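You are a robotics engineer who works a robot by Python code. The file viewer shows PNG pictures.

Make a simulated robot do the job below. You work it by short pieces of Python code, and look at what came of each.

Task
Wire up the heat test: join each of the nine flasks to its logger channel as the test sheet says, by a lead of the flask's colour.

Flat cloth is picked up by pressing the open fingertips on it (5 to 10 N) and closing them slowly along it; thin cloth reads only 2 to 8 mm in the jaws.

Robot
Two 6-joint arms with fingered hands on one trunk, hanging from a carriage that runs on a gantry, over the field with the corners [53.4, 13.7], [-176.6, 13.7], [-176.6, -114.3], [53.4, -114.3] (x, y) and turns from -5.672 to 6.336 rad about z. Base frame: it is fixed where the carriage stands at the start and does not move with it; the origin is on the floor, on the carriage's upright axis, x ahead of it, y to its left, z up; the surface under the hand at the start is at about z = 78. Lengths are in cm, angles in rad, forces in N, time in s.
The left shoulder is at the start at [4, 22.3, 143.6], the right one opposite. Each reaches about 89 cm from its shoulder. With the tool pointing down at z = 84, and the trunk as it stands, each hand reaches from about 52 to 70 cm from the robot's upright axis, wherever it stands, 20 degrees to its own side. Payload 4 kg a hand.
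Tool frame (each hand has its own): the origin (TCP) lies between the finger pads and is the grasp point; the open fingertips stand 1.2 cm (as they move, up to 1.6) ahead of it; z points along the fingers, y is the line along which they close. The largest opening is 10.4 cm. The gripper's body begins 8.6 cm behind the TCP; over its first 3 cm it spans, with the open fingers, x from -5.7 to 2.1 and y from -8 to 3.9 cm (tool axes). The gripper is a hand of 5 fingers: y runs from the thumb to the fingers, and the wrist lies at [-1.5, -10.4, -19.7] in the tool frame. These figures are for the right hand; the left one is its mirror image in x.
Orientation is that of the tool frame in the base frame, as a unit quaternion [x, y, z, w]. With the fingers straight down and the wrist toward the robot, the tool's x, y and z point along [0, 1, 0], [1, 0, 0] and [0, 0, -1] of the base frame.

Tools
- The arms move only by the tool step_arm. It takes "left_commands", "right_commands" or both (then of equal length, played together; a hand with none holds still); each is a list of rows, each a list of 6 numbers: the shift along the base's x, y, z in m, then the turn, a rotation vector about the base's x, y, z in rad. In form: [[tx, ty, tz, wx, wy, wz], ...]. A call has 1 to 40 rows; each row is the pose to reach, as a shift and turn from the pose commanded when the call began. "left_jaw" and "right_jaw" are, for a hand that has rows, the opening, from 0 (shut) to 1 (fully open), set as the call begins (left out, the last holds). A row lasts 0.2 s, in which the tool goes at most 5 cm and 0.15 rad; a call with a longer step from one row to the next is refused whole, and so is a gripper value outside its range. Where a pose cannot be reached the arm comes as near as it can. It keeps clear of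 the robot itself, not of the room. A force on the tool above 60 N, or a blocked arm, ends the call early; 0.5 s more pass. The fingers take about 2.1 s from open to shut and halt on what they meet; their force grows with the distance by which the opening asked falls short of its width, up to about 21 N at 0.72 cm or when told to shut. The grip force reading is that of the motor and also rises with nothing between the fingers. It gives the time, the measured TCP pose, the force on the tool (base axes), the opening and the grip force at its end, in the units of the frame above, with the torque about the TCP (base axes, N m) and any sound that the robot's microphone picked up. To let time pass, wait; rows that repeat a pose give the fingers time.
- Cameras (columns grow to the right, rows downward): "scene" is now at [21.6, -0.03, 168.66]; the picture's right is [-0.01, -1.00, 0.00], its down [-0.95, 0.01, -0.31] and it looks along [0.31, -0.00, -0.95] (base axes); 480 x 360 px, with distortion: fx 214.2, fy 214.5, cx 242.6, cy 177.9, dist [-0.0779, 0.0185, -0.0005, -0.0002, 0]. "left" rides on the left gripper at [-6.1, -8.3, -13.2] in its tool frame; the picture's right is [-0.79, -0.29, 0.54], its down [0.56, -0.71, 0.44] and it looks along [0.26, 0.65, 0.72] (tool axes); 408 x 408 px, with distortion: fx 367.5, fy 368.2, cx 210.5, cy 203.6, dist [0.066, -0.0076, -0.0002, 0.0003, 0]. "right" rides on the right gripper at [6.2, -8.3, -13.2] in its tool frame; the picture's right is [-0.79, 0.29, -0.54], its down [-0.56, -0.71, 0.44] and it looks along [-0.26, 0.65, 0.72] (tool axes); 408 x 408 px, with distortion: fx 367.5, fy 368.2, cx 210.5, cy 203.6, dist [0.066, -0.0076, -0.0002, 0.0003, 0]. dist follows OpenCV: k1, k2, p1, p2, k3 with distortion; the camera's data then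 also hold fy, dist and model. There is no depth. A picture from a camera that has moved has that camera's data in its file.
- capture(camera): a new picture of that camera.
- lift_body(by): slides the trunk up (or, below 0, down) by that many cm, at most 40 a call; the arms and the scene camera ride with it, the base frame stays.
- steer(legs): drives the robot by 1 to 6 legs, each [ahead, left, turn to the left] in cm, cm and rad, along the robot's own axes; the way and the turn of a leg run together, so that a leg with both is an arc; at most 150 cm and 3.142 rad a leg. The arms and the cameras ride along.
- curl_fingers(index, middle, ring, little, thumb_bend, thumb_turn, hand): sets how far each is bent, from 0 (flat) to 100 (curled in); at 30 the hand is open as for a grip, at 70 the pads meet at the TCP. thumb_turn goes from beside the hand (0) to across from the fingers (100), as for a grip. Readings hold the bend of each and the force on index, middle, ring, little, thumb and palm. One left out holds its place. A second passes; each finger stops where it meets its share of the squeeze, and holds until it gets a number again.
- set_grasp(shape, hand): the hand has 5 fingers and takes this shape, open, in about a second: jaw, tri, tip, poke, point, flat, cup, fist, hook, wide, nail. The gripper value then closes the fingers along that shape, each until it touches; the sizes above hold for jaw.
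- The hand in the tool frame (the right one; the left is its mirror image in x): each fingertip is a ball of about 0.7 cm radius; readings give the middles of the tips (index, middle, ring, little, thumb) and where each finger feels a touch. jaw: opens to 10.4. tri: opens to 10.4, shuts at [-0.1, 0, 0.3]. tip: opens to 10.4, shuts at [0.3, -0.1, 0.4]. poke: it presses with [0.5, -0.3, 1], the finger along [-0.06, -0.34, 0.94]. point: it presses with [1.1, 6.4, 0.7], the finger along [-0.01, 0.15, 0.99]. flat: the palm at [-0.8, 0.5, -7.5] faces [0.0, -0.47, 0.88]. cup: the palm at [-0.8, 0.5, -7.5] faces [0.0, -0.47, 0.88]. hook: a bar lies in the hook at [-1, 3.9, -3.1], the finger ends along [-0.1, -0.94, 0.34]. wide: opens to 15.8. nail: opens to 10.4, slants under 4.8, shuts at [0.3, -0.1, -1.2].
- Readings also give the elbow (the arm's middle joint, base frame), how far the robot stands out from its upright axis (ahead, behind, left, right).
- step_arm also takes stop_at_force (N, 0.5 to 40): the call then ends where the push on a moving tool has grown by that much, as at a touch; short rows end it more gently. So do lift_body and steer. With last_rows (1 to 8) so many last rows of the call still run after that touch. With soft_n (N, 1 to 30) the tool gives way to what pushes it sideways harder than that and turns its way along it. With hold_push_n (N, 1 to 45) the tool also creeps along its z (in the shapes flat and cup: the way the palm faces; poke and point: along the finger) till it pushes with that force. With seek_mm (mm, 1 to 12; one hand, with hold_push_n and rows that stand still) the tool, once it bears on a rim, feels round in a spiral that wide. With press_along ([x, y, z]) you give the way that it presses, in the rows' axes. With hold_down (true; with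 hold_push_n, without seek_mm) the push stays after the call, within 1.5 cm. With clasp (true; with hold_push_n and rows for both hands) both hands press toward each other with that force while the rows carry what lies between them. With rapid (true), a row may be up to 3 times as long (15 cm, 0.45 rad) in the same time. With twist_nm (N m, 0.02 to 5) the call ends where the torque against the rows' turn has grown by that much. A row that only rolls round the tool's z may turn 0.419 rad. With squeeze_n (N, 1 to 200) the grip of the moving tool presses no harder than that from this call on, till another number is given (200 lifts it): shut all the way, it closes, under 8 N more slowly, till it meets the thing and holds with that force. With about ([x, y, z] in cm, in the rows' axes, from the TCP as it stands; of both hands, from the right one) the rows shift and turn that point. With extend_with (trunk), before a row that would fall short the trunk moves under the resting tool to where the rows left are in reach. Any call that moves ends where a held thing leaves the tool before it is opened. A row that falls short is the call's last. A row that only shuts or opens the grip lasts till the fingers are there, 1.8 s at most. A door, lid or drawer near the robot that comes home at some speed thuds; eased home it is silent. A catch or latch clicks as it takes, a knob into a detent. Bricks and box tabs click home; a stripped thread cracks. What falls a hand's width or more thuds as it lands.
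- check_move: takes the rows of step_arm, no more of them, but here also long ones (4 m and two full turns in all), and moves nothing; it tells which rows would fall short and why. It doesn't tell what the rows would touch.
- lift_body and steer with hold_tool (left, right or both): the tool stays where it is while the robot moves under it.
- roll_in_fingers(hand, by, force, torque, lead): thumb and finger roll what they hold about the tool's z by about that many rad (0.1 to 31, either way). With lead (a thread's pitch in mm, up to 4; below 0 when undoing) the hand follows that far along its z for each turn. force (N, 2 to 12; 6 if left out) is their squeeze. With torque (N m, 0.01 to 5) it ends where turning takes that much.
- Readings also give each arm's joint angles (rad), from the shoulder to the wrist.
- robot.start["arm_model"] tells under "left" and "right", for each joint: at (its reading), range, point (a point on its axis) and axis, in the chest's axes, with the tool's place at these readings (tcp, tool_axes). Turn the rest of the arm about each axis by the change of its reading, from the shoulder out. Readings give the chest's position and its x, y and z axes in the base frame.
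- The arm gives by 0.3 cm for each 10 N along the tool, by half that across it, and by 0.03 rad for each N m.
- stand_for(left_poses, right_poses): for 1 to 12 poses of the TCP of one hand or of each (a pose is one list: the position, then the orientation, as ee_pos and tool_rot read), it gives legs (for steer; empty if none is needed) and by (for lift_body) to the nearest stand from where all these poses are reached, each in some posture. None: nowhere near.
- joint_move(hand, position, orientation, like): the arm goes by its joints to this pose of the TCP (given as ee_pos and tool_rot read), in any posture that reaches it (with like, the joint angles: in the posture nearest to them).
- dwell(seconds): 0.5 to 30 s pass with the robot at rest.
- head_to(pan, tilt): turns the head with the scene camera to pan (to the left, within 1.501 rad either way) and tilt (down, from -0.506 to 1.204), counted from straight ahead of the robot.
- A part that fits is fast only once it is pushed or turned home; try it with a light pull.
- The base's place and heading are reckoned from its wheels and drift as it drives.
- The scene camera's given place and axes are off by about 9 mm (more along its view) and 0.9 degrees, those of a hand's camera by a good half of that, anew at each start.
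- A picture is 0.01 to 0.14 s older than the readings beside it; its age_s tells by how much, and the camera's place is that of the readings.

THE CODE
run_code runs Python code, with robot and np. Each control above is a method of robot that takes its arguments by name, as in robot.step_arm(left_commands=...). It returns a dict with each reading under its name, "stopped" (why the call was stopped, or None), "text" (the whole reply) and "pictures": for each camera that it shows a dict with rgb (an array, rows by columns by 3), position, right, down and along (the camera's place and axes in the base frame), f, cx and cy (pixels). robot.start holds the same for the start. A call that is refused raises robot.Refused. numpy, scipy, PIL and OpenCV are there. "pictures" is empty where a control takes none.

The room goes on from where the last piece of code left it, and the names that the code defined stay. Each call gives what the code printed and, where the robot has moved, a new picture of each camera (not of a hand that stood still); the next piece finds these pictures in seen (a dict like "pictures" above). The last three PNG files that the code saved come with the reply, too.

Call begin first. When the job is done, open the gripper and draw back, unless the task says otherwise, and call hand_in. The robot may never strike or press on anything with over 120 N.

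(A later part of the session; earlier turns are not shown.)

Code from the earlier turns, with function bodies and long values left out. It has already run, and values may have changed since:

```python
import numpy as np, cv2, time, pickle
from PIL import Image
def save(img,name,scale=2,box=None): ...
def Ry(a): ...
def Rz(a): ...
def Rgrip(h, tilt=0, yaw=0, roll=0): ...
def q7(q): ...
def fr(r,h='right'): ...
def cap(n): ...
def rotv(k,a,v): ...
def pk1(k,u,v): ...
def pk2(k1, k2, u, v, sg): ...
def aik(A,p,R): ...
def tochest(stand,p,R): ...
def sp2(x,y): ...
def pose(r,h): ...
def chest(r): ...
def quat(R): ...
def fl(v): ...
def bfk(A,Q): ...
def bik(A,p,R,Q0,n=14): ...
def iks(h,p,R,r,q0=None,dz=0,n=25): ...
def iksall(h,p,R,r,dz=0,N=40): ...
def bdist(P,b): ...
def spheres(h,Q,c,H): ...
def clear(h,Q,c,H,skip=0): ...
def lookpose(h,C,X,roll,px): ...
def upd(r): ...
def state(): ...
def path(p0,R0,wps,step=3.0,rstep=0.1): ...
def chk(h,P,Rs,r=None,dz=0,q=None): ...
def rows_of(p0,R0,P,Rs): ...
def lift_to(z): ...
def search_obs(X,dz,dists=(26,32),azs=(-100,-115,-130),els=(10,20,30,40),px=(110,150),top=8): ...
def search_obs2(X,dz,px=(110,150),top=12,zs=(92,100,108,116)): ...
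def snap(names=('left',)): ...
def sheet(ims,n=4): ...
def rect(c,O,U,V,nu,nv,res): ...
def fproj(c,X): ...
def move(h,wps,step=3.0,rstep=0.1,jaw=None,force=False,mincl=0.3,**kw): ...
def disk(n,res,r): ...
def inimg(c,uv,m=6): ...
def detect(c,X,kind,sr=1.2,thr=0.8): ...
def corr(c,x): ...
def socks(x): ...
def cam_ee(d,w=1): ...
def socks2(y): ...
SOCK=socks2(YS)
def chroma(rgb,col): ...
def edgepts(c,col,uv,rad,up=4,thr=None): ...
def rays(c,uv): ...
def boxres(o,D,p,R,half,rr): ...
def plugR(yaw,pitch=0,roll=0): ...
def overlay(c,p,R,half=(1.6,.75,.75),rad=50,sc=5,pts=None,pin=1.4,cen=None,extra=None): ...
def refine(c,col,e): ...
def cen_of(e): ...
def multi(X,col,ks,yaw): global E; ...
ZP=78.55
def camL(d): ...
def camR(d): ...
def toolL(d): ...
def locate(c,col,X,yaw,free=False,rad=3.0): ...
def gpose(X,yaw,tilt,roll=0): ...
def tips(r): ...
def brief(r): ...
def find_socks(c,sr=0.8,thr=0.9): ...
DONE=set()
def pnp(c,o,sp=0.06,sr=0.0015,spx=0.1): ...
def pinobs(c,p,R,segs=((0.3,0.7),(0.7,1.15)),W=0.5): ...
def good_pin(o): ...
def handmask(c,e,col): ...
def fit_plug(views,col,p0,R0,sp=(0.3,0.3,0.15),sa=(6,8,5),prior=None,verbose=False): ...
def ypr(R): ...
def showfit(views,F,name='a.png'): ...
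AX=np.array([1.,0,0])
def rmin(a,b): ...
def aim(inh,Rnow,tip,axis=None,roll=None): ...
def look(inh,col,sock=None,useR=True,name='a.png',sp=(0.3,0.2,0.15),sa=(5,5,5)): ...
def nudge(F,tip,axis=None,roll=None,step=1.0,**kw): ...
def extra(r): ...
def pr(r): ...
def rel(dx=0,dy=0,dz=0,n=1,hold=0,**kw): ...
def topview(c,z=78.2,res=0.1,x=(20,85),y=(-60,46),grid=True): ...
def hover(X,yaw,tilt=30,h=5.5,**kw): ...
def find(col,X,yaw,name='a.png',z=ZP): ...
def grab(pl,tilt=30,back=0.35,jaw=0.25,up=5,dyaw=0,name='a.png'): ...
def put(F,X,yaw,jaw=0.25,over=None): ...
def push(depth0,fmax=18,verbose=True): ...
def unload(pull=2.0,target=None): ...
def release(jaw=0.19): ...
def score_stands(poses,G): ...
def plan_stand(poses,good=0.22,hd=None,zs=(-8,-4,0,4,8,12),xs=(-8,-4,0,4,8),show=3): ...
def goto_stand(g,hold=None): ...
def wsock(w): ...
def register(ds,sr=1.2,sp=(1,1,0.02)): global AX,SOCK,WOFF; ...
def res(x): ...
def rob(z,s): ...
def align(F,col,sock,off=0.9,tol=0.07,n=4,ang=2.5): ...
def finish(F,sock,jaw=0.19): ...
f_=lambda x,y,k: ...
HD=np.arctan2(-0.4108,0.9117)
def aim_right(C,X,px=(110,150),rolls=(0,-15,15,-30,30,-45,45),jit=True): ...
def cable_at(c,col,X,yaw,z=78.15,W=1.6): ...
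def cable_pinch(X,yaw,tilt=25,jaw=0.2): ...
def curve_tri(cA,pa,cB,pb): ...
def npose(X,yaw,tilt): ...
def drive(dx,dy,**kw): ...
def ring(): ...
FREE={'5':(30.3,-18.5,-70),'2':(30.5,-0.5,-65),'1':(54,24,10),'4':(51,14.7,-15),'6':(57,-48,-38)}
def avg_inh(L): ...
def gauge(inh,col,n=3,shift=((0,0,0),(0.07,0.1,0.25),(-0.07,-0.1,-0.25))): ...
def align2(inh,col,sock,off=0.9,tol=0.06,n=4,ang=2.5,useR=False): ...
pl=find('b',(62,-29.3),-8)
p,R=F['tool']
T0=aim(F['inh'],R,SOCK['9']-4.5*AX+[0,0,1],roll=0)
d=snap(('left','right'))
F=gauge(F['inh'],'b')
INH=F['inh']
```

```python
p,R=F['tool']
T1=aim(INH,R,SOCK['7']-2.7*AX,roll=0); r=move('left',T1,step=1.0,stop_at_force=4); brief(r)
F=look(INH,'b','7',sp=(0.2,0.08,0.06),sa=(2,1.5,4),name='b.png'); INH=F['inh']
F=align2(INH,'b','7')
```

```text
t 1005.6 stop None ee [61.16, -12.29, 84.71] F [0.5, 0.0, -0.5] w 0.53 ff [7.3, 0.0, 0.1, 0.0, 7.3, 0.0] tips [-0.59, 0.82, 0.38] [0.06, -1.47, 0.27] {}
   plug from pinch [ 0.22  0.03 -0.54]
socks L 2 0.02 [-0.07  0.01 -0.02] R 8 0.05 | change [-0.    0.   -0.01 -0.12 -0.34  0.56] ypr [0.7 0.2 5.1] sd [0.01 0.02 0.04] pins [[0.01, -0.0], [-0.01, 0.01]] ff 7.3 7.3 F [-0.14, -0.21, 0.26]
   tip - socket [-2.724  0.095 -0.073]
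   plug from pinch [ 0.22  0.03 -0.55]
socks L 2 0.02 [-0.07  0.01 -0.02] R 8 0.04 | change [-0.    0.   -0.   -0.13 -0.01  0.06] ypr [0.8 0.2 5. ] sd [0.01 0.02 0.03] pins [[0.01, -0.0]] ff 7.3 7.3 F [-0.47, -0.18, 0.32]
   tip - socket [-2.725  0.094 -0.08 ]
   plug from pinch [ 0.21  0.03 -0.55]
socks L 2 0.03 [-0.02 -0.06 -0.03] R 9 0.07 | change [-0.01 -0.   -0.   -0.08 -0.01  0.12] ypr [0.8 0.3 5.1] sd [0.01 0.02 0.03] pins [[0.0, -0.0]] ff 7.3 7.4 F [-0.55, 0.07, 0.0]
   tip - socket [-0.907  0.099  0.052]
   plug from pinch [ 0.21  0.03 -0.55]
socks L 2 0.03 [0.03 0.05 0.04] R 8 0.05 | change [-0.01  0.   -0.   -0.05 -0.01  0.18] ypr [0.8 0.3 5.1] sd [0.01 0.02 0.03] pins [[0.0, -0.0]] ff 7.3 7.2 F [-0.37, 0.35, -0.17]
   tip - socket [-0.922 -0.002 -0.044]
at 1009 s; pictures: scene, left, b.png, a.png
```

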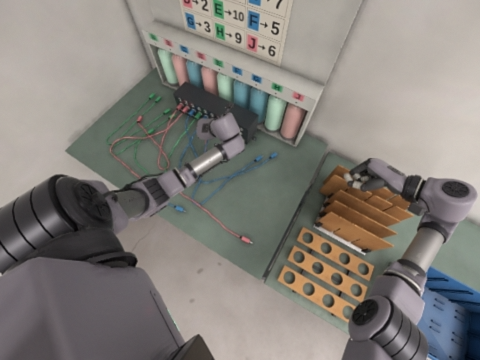

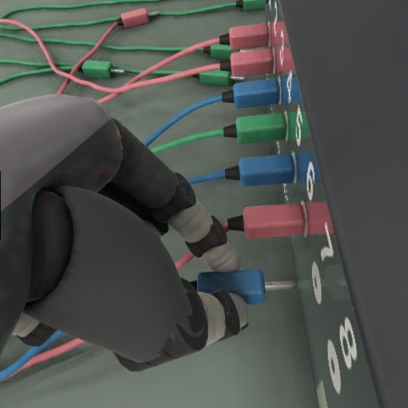

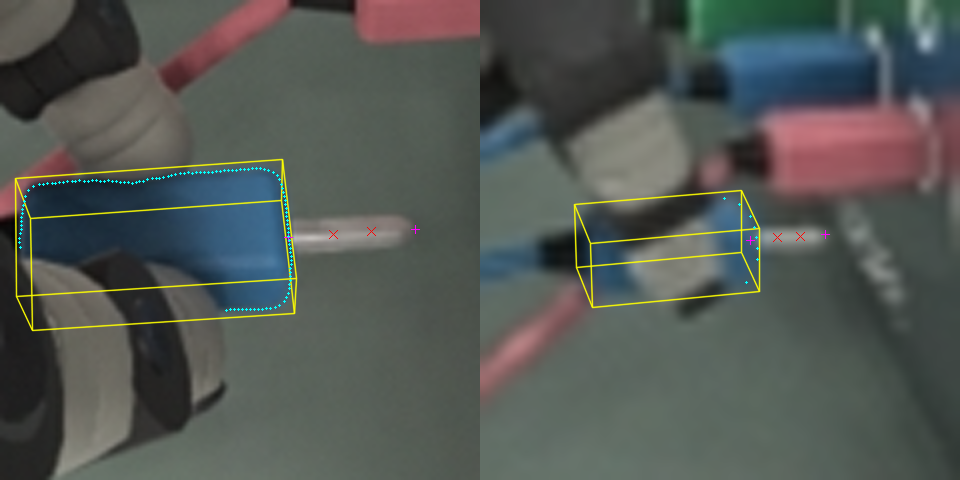

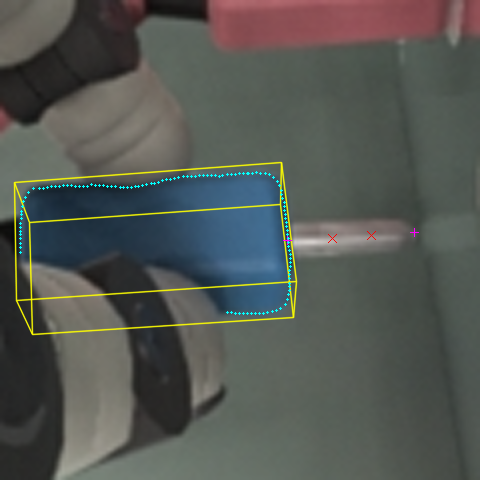

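```python
rel(0,0,0.06,hold=1)
print(finish(F,'7'),DONE)
```

```text
-0.22:0.2,0.3,-0.1 | 0.26:-0.7,0.3,-0.1 | 0.34:-2.4,0.6,0.1 | 0.55:-4.1,1.4,0.4 | 0.75:-4.3,1.0,-0.0 | 0.89:-8.3,-0.0,0.3 | 1.12:-10.8,-0.4,1.2 | 1.42:-12.0,-0.9,1.2 snap | 1.58:-11.3,0.1,0.5 | 1.63:-14.8,-0.2,0.1
65.39:-10.6,0.3,1.3 | 65.33:-4.6,0.7,-0.4 | 65.27:-0.3,0.6,-2.3 | 65.26:1.5,-0.6,0.3 | 65.25:3.5,0.6,-0.5
True {'6', '3', '7', '4', '1', '2', '5'}
at 1031 s; pictures: scene, left
```

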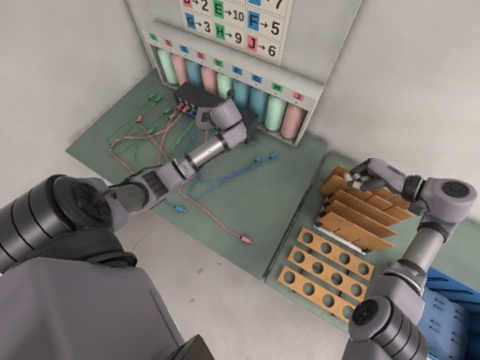

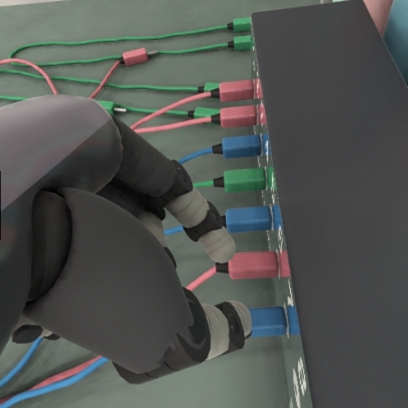

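```python
FREE['7']=(63,-33.5,-15)
move('left',gpose((55,-14,92),0,30))
d=snap(('left','right','scene'))
Image.fromarray(topview(camL(d),res=0.06,x=(22,74),y=(-15,40))).save('c.png')
r=goto_stand(np.r_[-14,-26,134,HD])
d=snap(('left','right','scene'))
Image.fromarray(topview(camL(d),res=0.05,x=(25,74),y=(-5,40))).save('a.png')
Image.fromarray(topview(camR(d),res=0.08,x=(22,74),y=(-40,40))).save('b.png')
```

```text
stand [-14.04, -26.03, 133.72] -0.418 hand [39.64, 7.18, 94.21]
at 1036 s; pictures: scene, right, left, c.png, a.png, b.png
```

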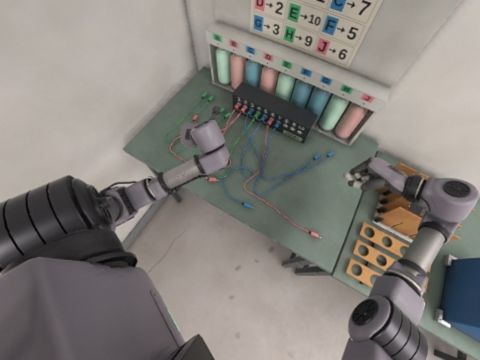

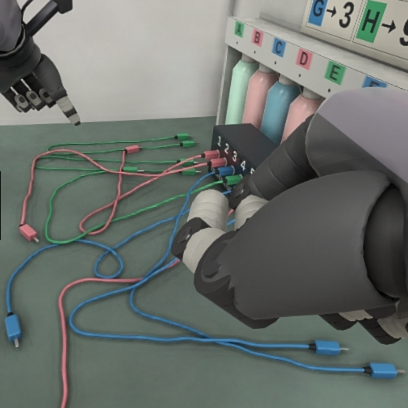

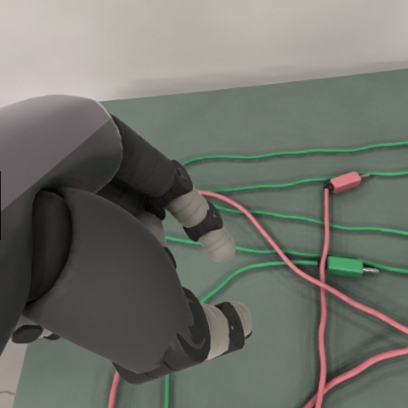

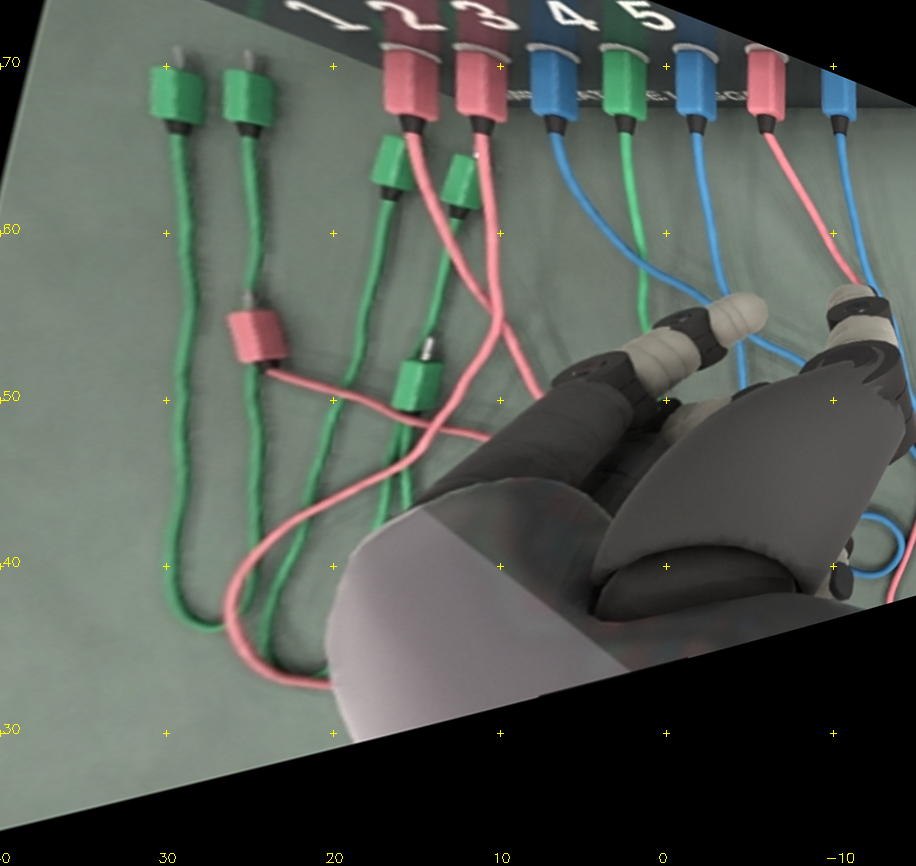

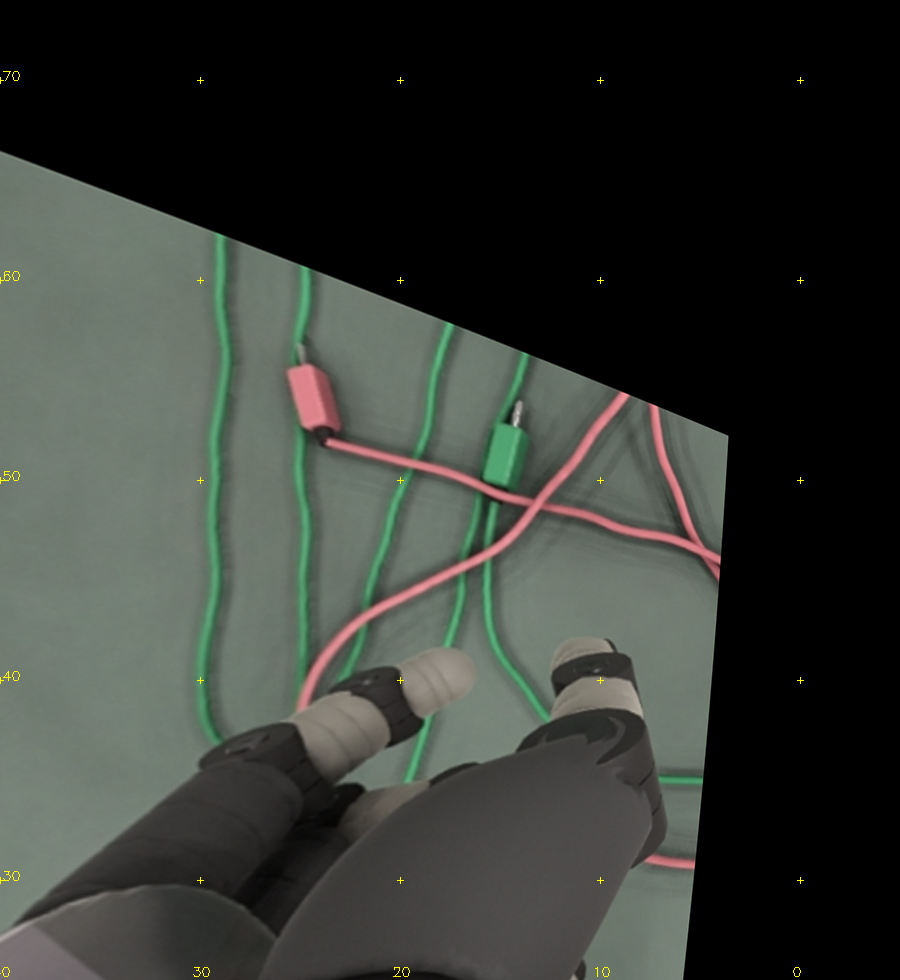

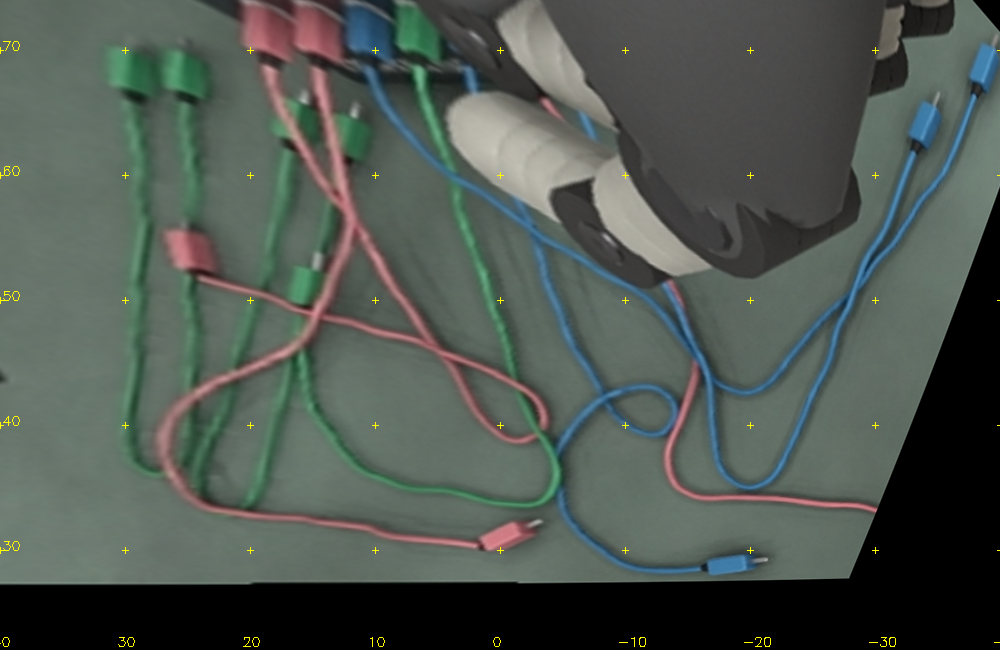

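```python
g=plan_stand([gpose((31,-0.5,ZP),-66,30),gpose((29,-1,ZP+7),-55,30),gpose((31,-3,92),-55,30)],xs=(-44,-40,-36,-32,-28,-24),zs=(-8,-4,0),hd=(HD,))
```

```text
here [0.16 0.38 0.18]
[-28.   -22.   130.    -0.42] [0.41 0.52 0.41]
[-28.   -18.   130.    -0.42] [0.46 0.44 0.42]
[-32.   -22.   130.    -0.42] [0.4  0.62 0.53]
at 1036 s; pictures: none, as the robot has not moved
```

```python
move('left',gpose((44,4,92),-20,30))
r=goto_stand(np.r_[-31,-23,130,HD])
hover((31,-0.5),-58,h=6)
pl=find('r',(31,-0.5),-68)
```

```text
stand [-30.57, -23.16, 130.18] -0.416 hand [26.98, 6.99, 88.26]
plug [31.25 -1.27 78.55] -64.8 inliers 0.92
at 1043 s; pictures: scene, right, left, a.png
```

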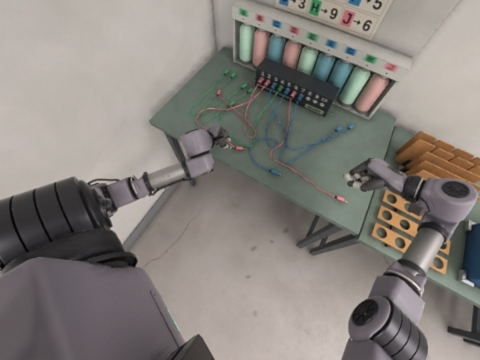

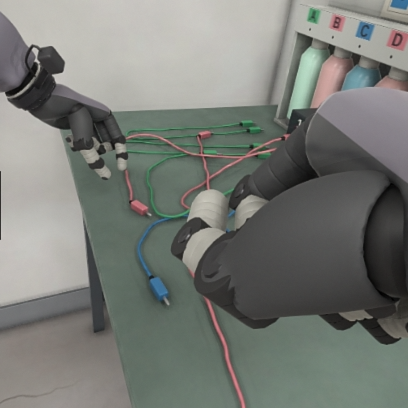

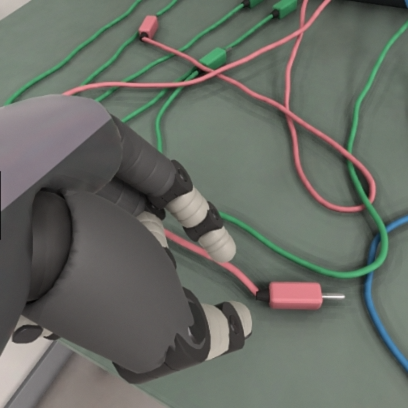

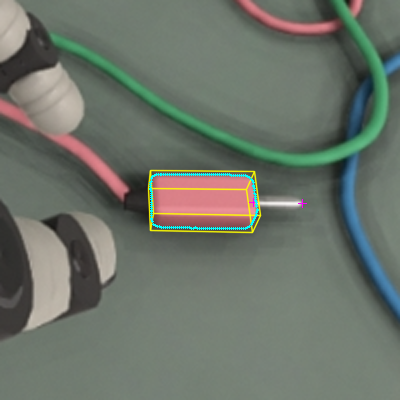

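```python
F=grab(pl,jaw=0.2,up=8,back=0.7,dyaw=3)
r=move('left',[gpose((32,-3,91),-55,30)],step=2)
r=goto_stand(np.r_[-31,-34,136,HD]); brief(r)
d=snap(('left','right','scene')); save(d['right']['rgb'],'a.png',2)
```

```text
STOPPED stopped in row 12 (left hand): the force on the tool changed by as much as was asked; the commanded pose now lies on the row's line, as far along as the tool got
tips z [79.07 79.03]
t 1051.0 stop None ee [30.83, -0.43, 79.26] F [-0.62, -0.97, 4.29] w 0.7 ff [14.0, 0.1, 0.1, 0.0, 18.6, 0.1] tips [-0.57, 0.89, 0.4] [0.06, -1.19, 0.3] {}
on table [31.19 -1.15 78.56] [-68.3  -0.3   2. ] in hand [-0.405 -0.229  1.035] [-0.805 -0.321  0.5  ]
t 1054.1 stop None ee [30.68, -0.19, 86.89] F [-0.2, -0.8, 0.0] w 0.65 ff [7.1, 0.1, 0.1, 0.0, 7.0, 0.0] tips [-0.6, 1.05, 0.28] [-0.18, -1.38, 0.33] {}
   plug from pinch [ 0.48  0.02 -0.57]
socks L 0 0 [0. 0. 0.] R 4 0.03 | change [ 0.1   0.06  0.05 -0.41 -1.23  4.2 ] ypr [-64.1   1.    1.4] sd [0.01 0.05 0.11] pins [[0.0, 0.01]] ff 7.0 7.0 F [-0.1, 0.24, -0.02]
stand [-31.1, -34.01, 136.04] -0.419 hand [31.21, -13.75, 96.96]
t 1058.4 stop None ee [31.21, -13.75, 96.96] F [-0.3, 0.0, -0.1] w 0.65 ff [6.9, 0.0, 0.0, 0.0, 6.9, 0.1] tips [-0.6, 1.05, 0.28] [-0.03, -1.33, 0.29] {}
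at 1059 s; pictures: scene, right, left, a.png
```

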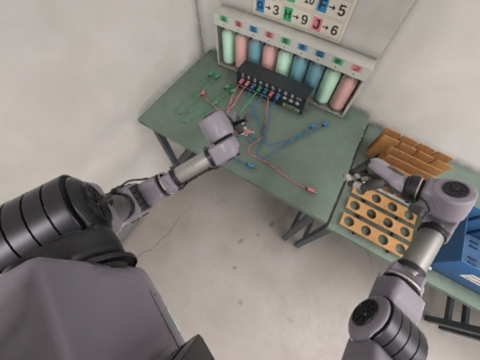

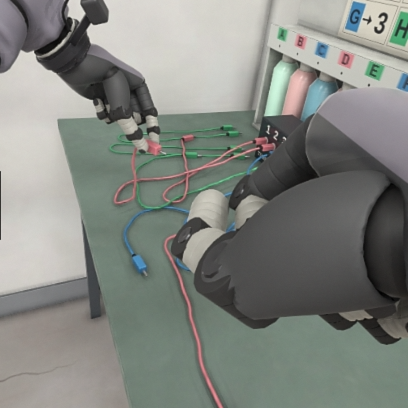

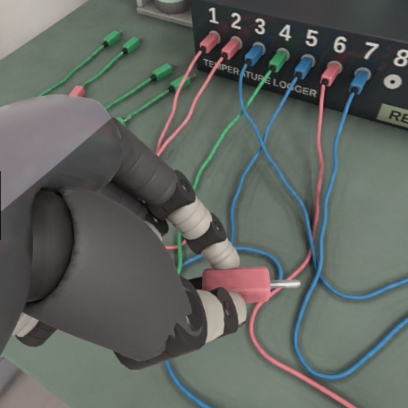

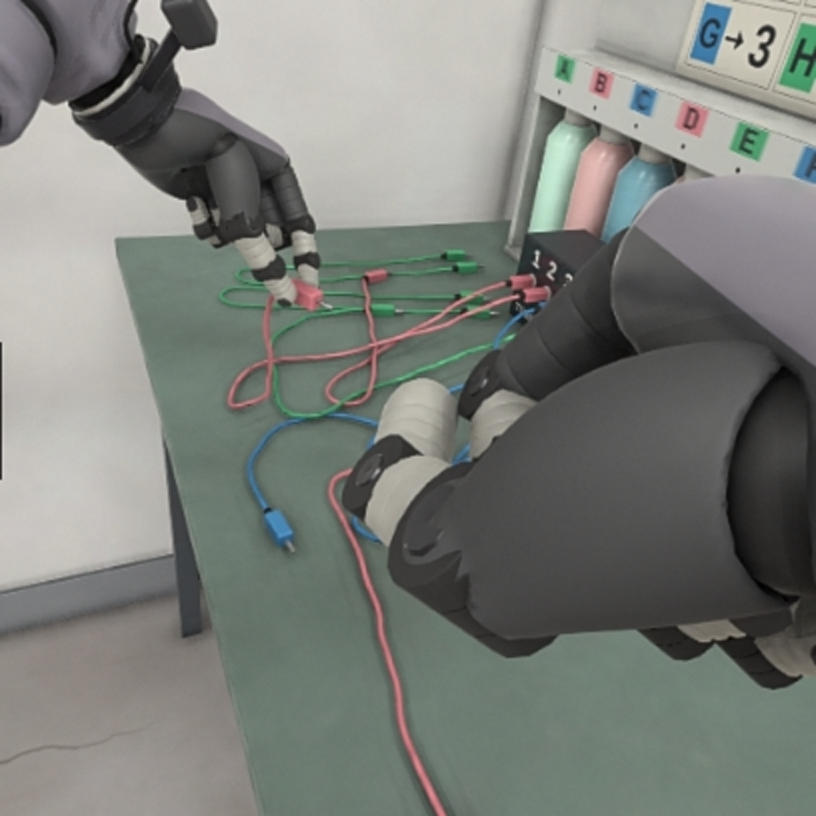

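```python
r=goto_stand(np.r_[-19,-65,133,HD]); brief(r)
d=snap(('left','right','scene')); save(d['right']['rgb'],'a.png',2); save(d['scene']['rgb'],'b.png',5,(70,40,290,200))
```

```text
stand [-19.57, -65.37, 132.96] -0.414 hand [42.75, -45.19, 94.04]
t 1062.6 stop None ee [42.75, -45.19, 94.04] F [-0.2, 0.0, -1.1] w 0.73 ff [7.9, 0.1, 0.0, 0.0, 7.8, 0.0] tips [-0.57, 0.96, 0.47] [-0.03, -1.33, 0.29] {}
at 1063 s; pictures: scene, right, left, a.png, b.png
```

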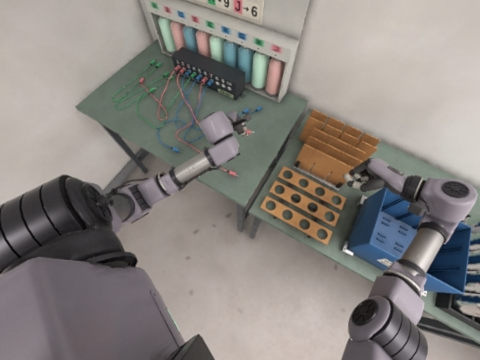

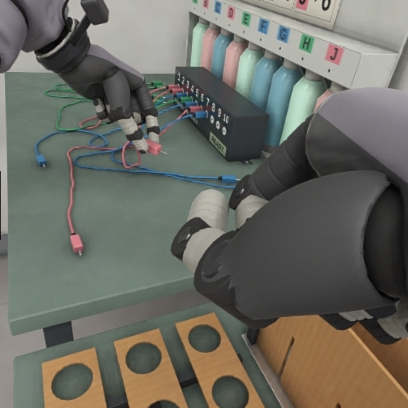

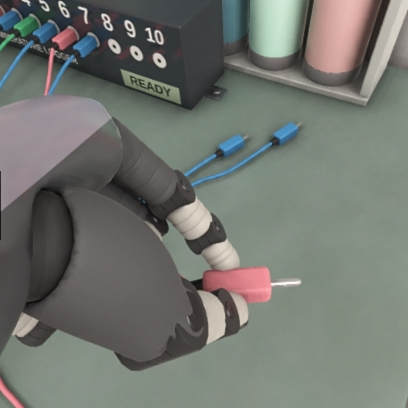

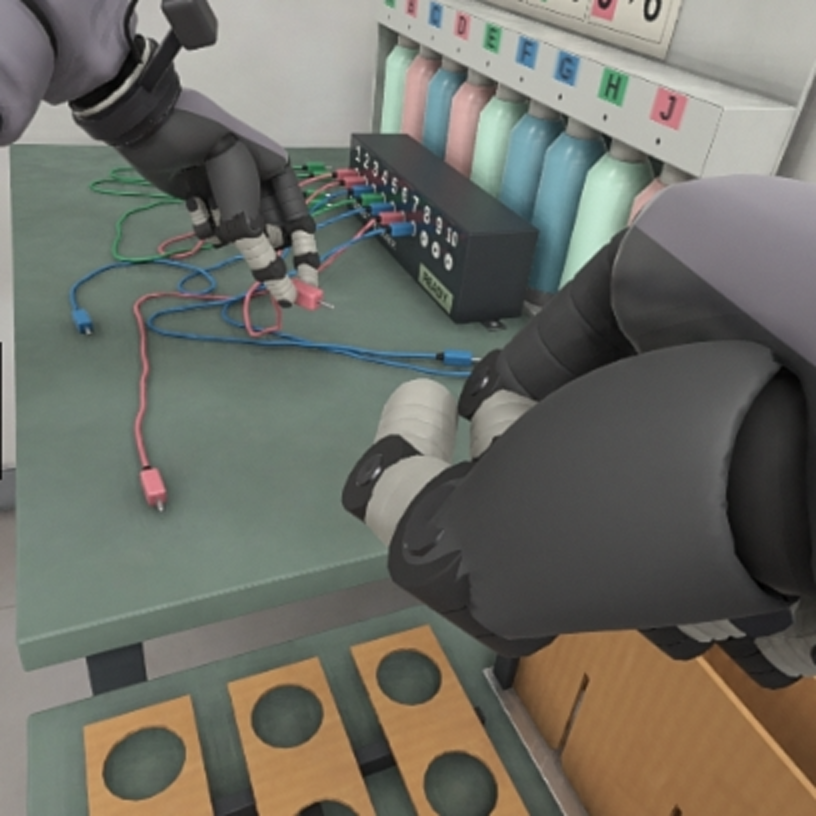

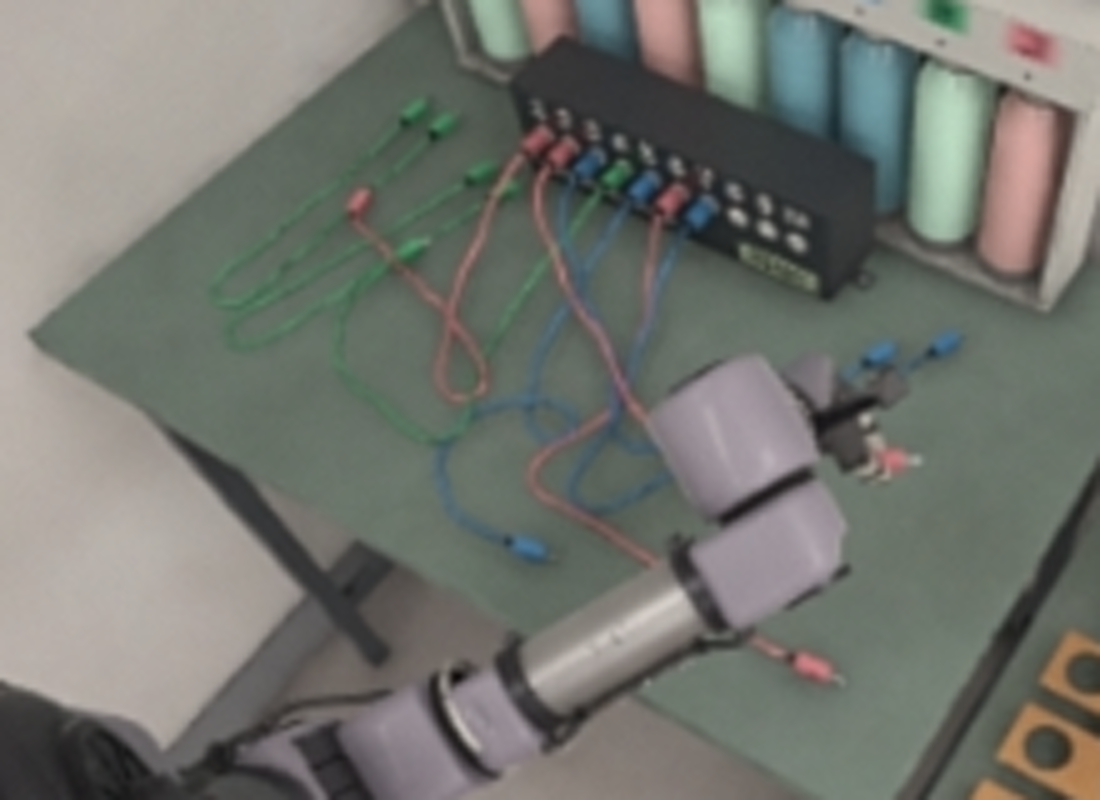

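```python
r=move('left',[gpose((45,-46,84),-58,30)],step=1.5); brief(r)
put(F,(45,-46),-62,jaw=0.25)
r=move('left',[gpose((44,-44,90),-45,30)],step=1.5)
pl=find('r',(45,-46),-70)
FREE['2']=(pl['p'][0],pl['p'][1],pl['yaw'])
r=move('left',[gpose((46,-42,92),-15,30)],step=1.5)
g=plan_stand([gpose((54,24.3,ZP),12,30),gpose((51,22,ZP+7),10,30),gpose((52,18,92),-10,30)],xs=(-24,-20,-16,-12,-8,-4,0),zs=(-8,-4,0),hd=(HD,))
```

```text
t 1065.1 stop None ee [44.56, -45.75, 84.04] F [0.9, -0.1, -0.4] w 0.73 ff [7.8, 0.0, 0.0, 0.0, 7.8, 0.0] tips [-0.57, 0.96, 0.47] [-0.03, -1.33, 0.29] {}
STOPPED stopped in row 11 (left hand): the force on the tool changed by as much as was asked; the commanded pose now lies on the row's line, as far along as the tool got
tips z [78.856 78.988]
plug [ 44.91 -46.11  78.55] -58.4 inliers 0.85
here [-9. -9. -9.]
[-12.   -18.   134.    -0.42] [0.39 0.44 0.45]
[-12.   -22.   130.    -0.42] [0.47 0.39 0.42]
[-12.   -14.   134.    -0.42] [0.4 0.4 0.4]
at 1076 s; pictures: scene, left, a.png
```

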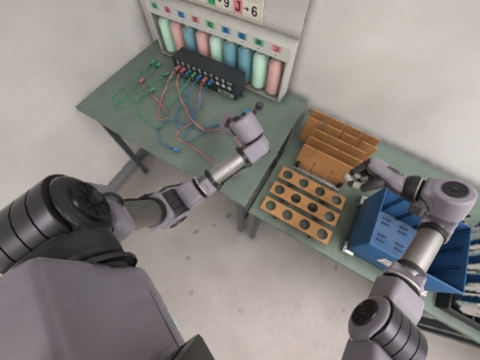

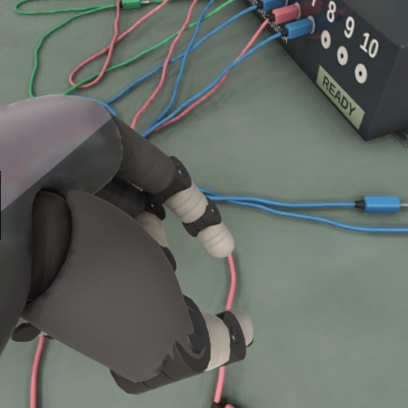

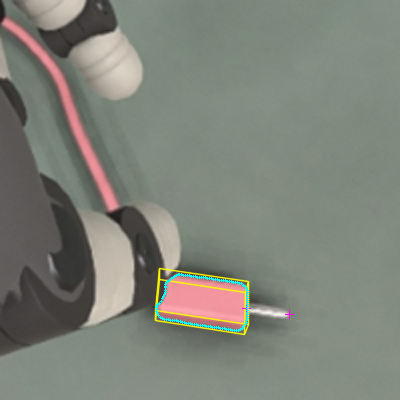

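```python
r=goto_stand(np.r_[-13,-20,131,HD])
hover((54,24.3),10,h=6)
pl=find('r',(54,24.3),15)
d=snap(('left','right')); Image.fromarray(topview(camL(d),res=0.03,x=(42,68),y=(10,36))).save('b.png')
```

```text
stand [-12.71, -18.91, 131.09] -0.408 hand [52.38, 4.78, 90.21]
plug [53.66 23.93 78.55] 14.9 inliers 0.9
at 1083 s; pictures: scene, right, left, a.png, b.png
```

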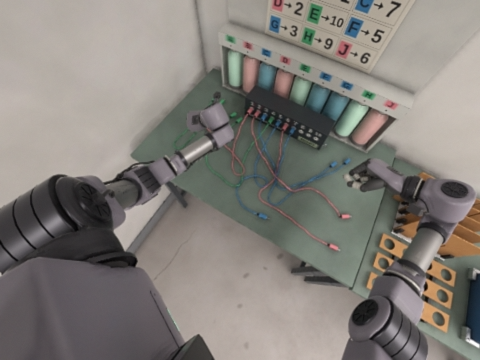

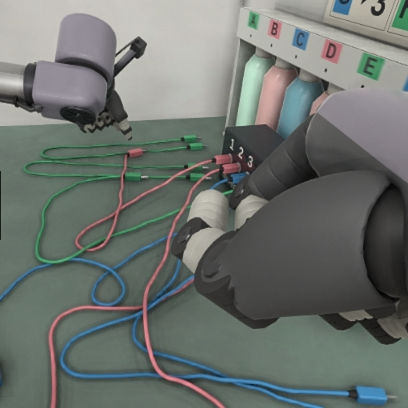

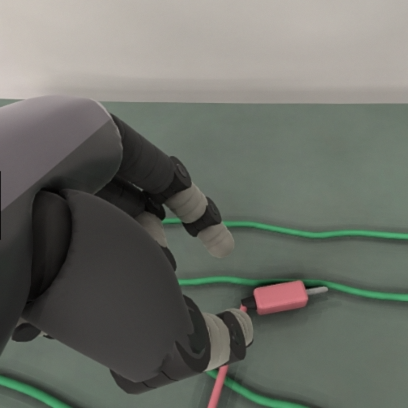

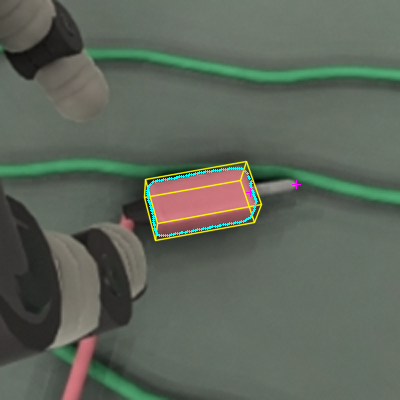

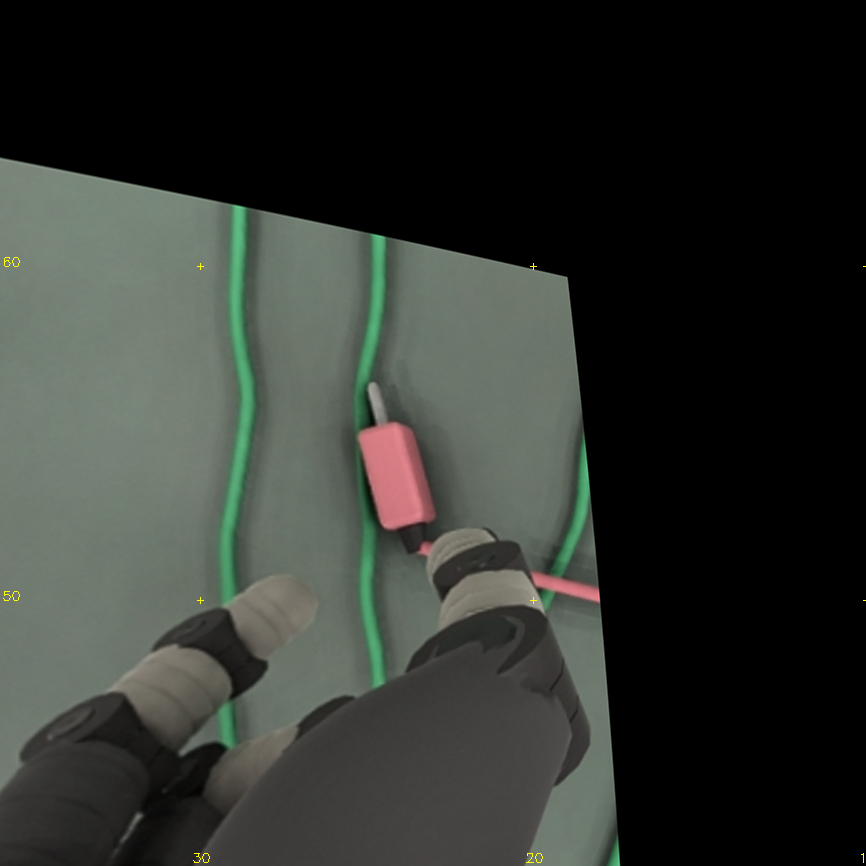

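```python
F=grab(pl,jaw=0.24,up=4,back=0.0,dyaw=0)
d=snap(('left','right')); save(d['right']['rgb'],'b.png',5,(40,90,240,220))
```

```text
STOPPED stopped in row 13 (left hand): the force on the tool changed by as much as was asked; the commanded pose now lies on the row's line, as far along as the tool got
tips z [78.92 78.97]
t 1090.8 stop None ee [53.41, 23.84, 79.19] F [0.01, -0.57, 4.03] w 0.01 ff [15.6, 0.1, 0.1, 0.1, 20.6, 0.1] tips [-0.61, 0.64, 0.5] [0.16, -1.53, 0.43] {}
on table [53.85 23.75 78.55] [ 5.9 -0.3  1.2] in hand [ 0.088 -0.321  0.801] [-0.785 -0.368  0.498]
t 1093.4 stop None ee [53.28, 23.93, 82.93] F [-0.3, 0.0, 0.8] w 0.0 ff [8.3, 0.1, 0.0, 0.1, 8.4, 0.1] tips [-0.65, 0.68, 0.56] [0.4, -1.41, 0.36] {}
   plug from pinch [-0.13 -0.03 -0.4 ]
socks L 0 0 [0. 0. 0.] R 5 0.09 | change [-0.14  0.01  0.01  1.39  2.49 -9.04] ypr [-3.  -3.4  2.4] sd [0.01 0.05 0.12] pins [[-0.0, 0.01]] ff 8.4 8.4 F [-0.12, -0.23, -0.21]
at 1094 s; pictures: scene, left, a.png, b.png
```

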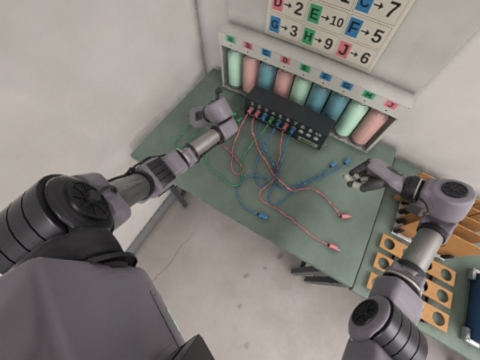

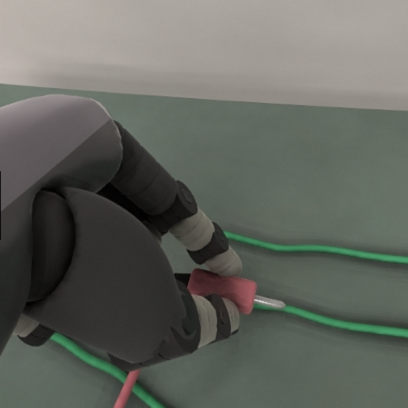

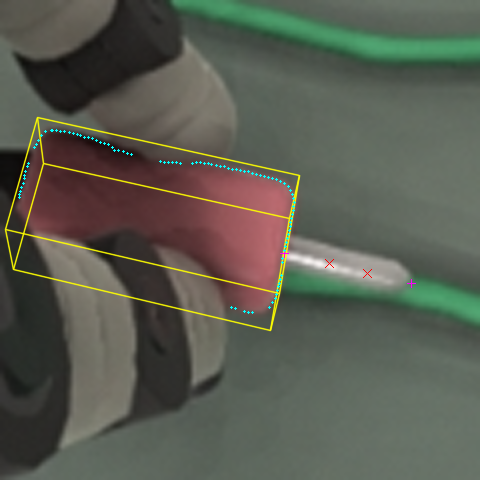

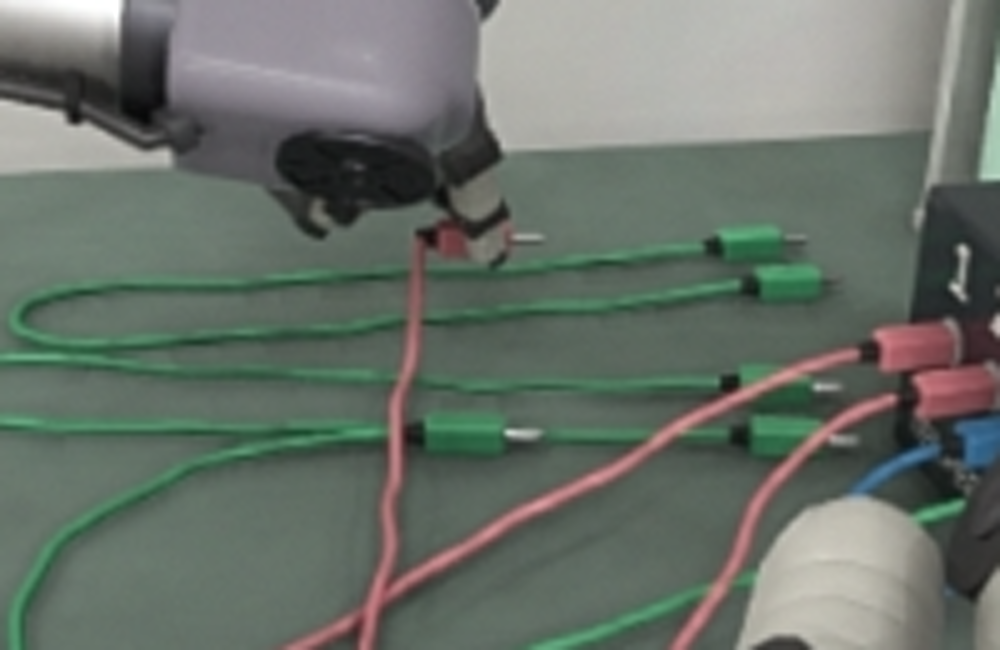

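```python
r=move('left',[gpose((52,20,87),5,30),gpose((51,10,91),-10,30)],step=1.5); brief(r)
r=goto_stand(np.r_[-14,-42,132,HD]); brief(r)
d=snap(('left','right','scene')); save(d['right']['rgb'],'a.png',2); save(d['scene']['rgb'],'b.png',5,(90,50,310,210))
```

```text
t 1097.5 stop None ee [50.54, 10.16, 91.27] F [0.2, 1.1, -1.3] w 0.04 ff [8.6, 0.0, 0.1, 0.0, 8.6, 0.0] tips [-0.68, 0.68, 0.49] [0.59, -1.37, 0.38] {}
stand [-13.87, -42.29, 131.21] -0.409 hand [49.14, -13.27, 91.34]
t 1099.6 stop None ee [49.14, -13.27, 91.34] F [0.0, -0.1, 0.2] w 0.01 ff [8.9, 0.0, 0.1, 0.0, 8.9, 0.0] tips [-0.68, 0.68, 0.49] [0.52, -1.44, 0.35] {}
at 1100 s; pictures: scene, right, left, a.png, b.png
```

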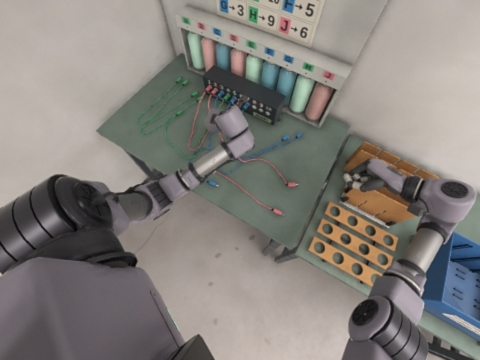

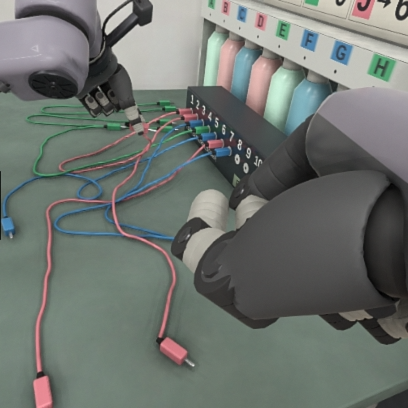

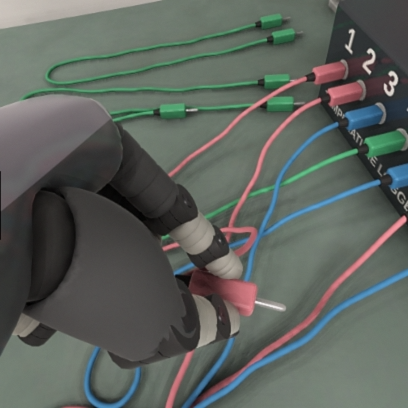

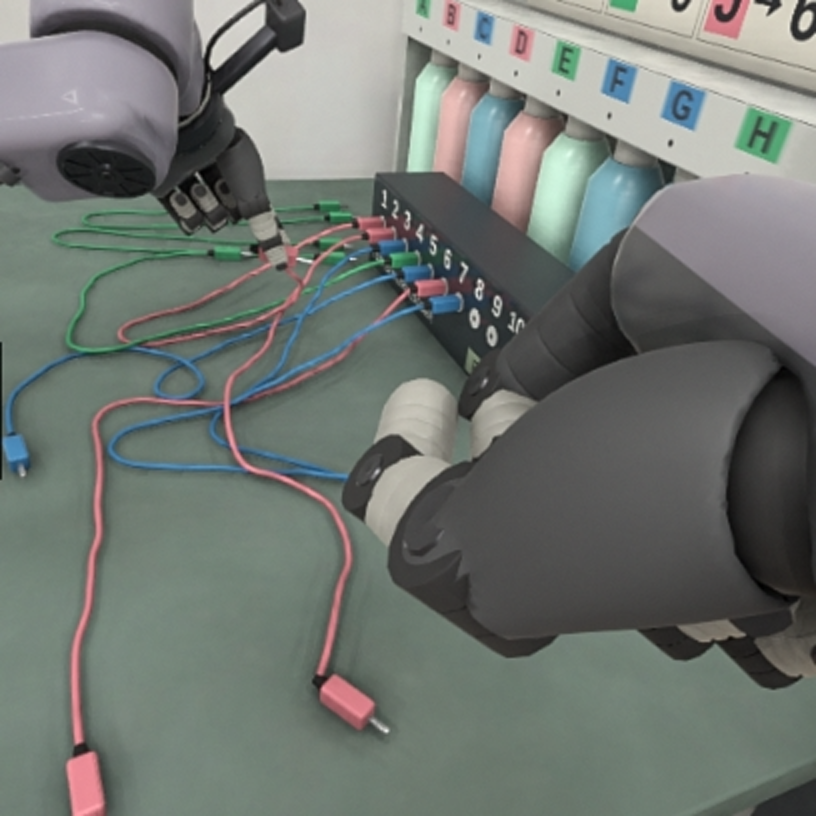

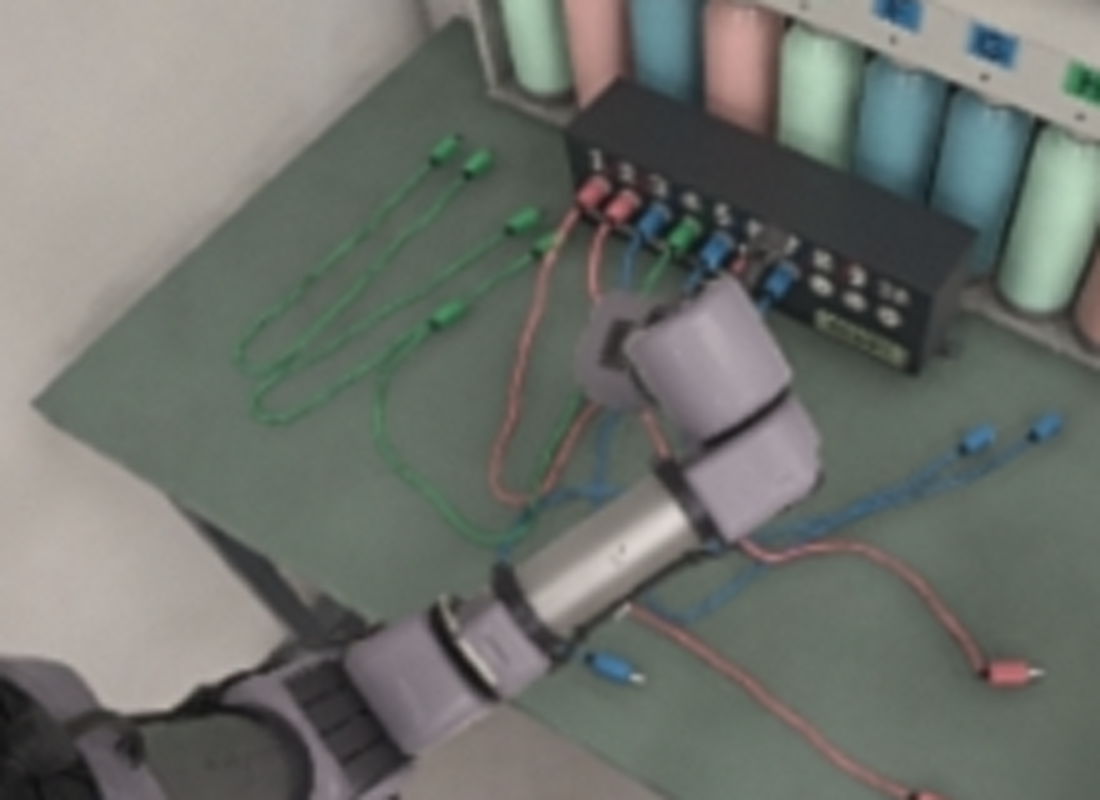

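```python
r=move('left',[gpose((47,-17,89),-40,30)],step=1.5)
r=goto_stand(np.r_[-22,-56,130,HD]); brief(r)
F=look(F['inh'],'r',None,useR=False,sp=(0.3,0.15,0.15),sa=(4,5,8))
d=snap(('left','right','scene')); save(d['right']['rgb'],'b.png',2)
```

```text
stand [-21.92, -55.98, 130.22] -0.412 hand [38.61, -30.52, 87.95]
t 1104.4 stop None ee [38.61, -30.52, 87.95] F [0.1, -0.5, 0.4] w 0.01 ff [8.6, 0.1, 0.0, 0.1, 8.5, 0.0] tips [-0.68, 0.68, 0.49] [0.5, -1.48, 0.35] {}
   plug from pinch [-0.06 -0.09 -0.47]
socks L 2 0.03 [-0.08 -0.04  0.03] R 9 0.06 | change [ 0.02 -0.07 -0.05  5.1   2.35 -1.46] ypr [-59.3  -5.8   7.3] sd [0.01 0.05 0.16] pins [[0.0, 0.0]] ff 8.6 8.6 F [0.01, 0.18, -0.04]
at 1105 s; pictures: scene, right, left, a.png, b.png
```

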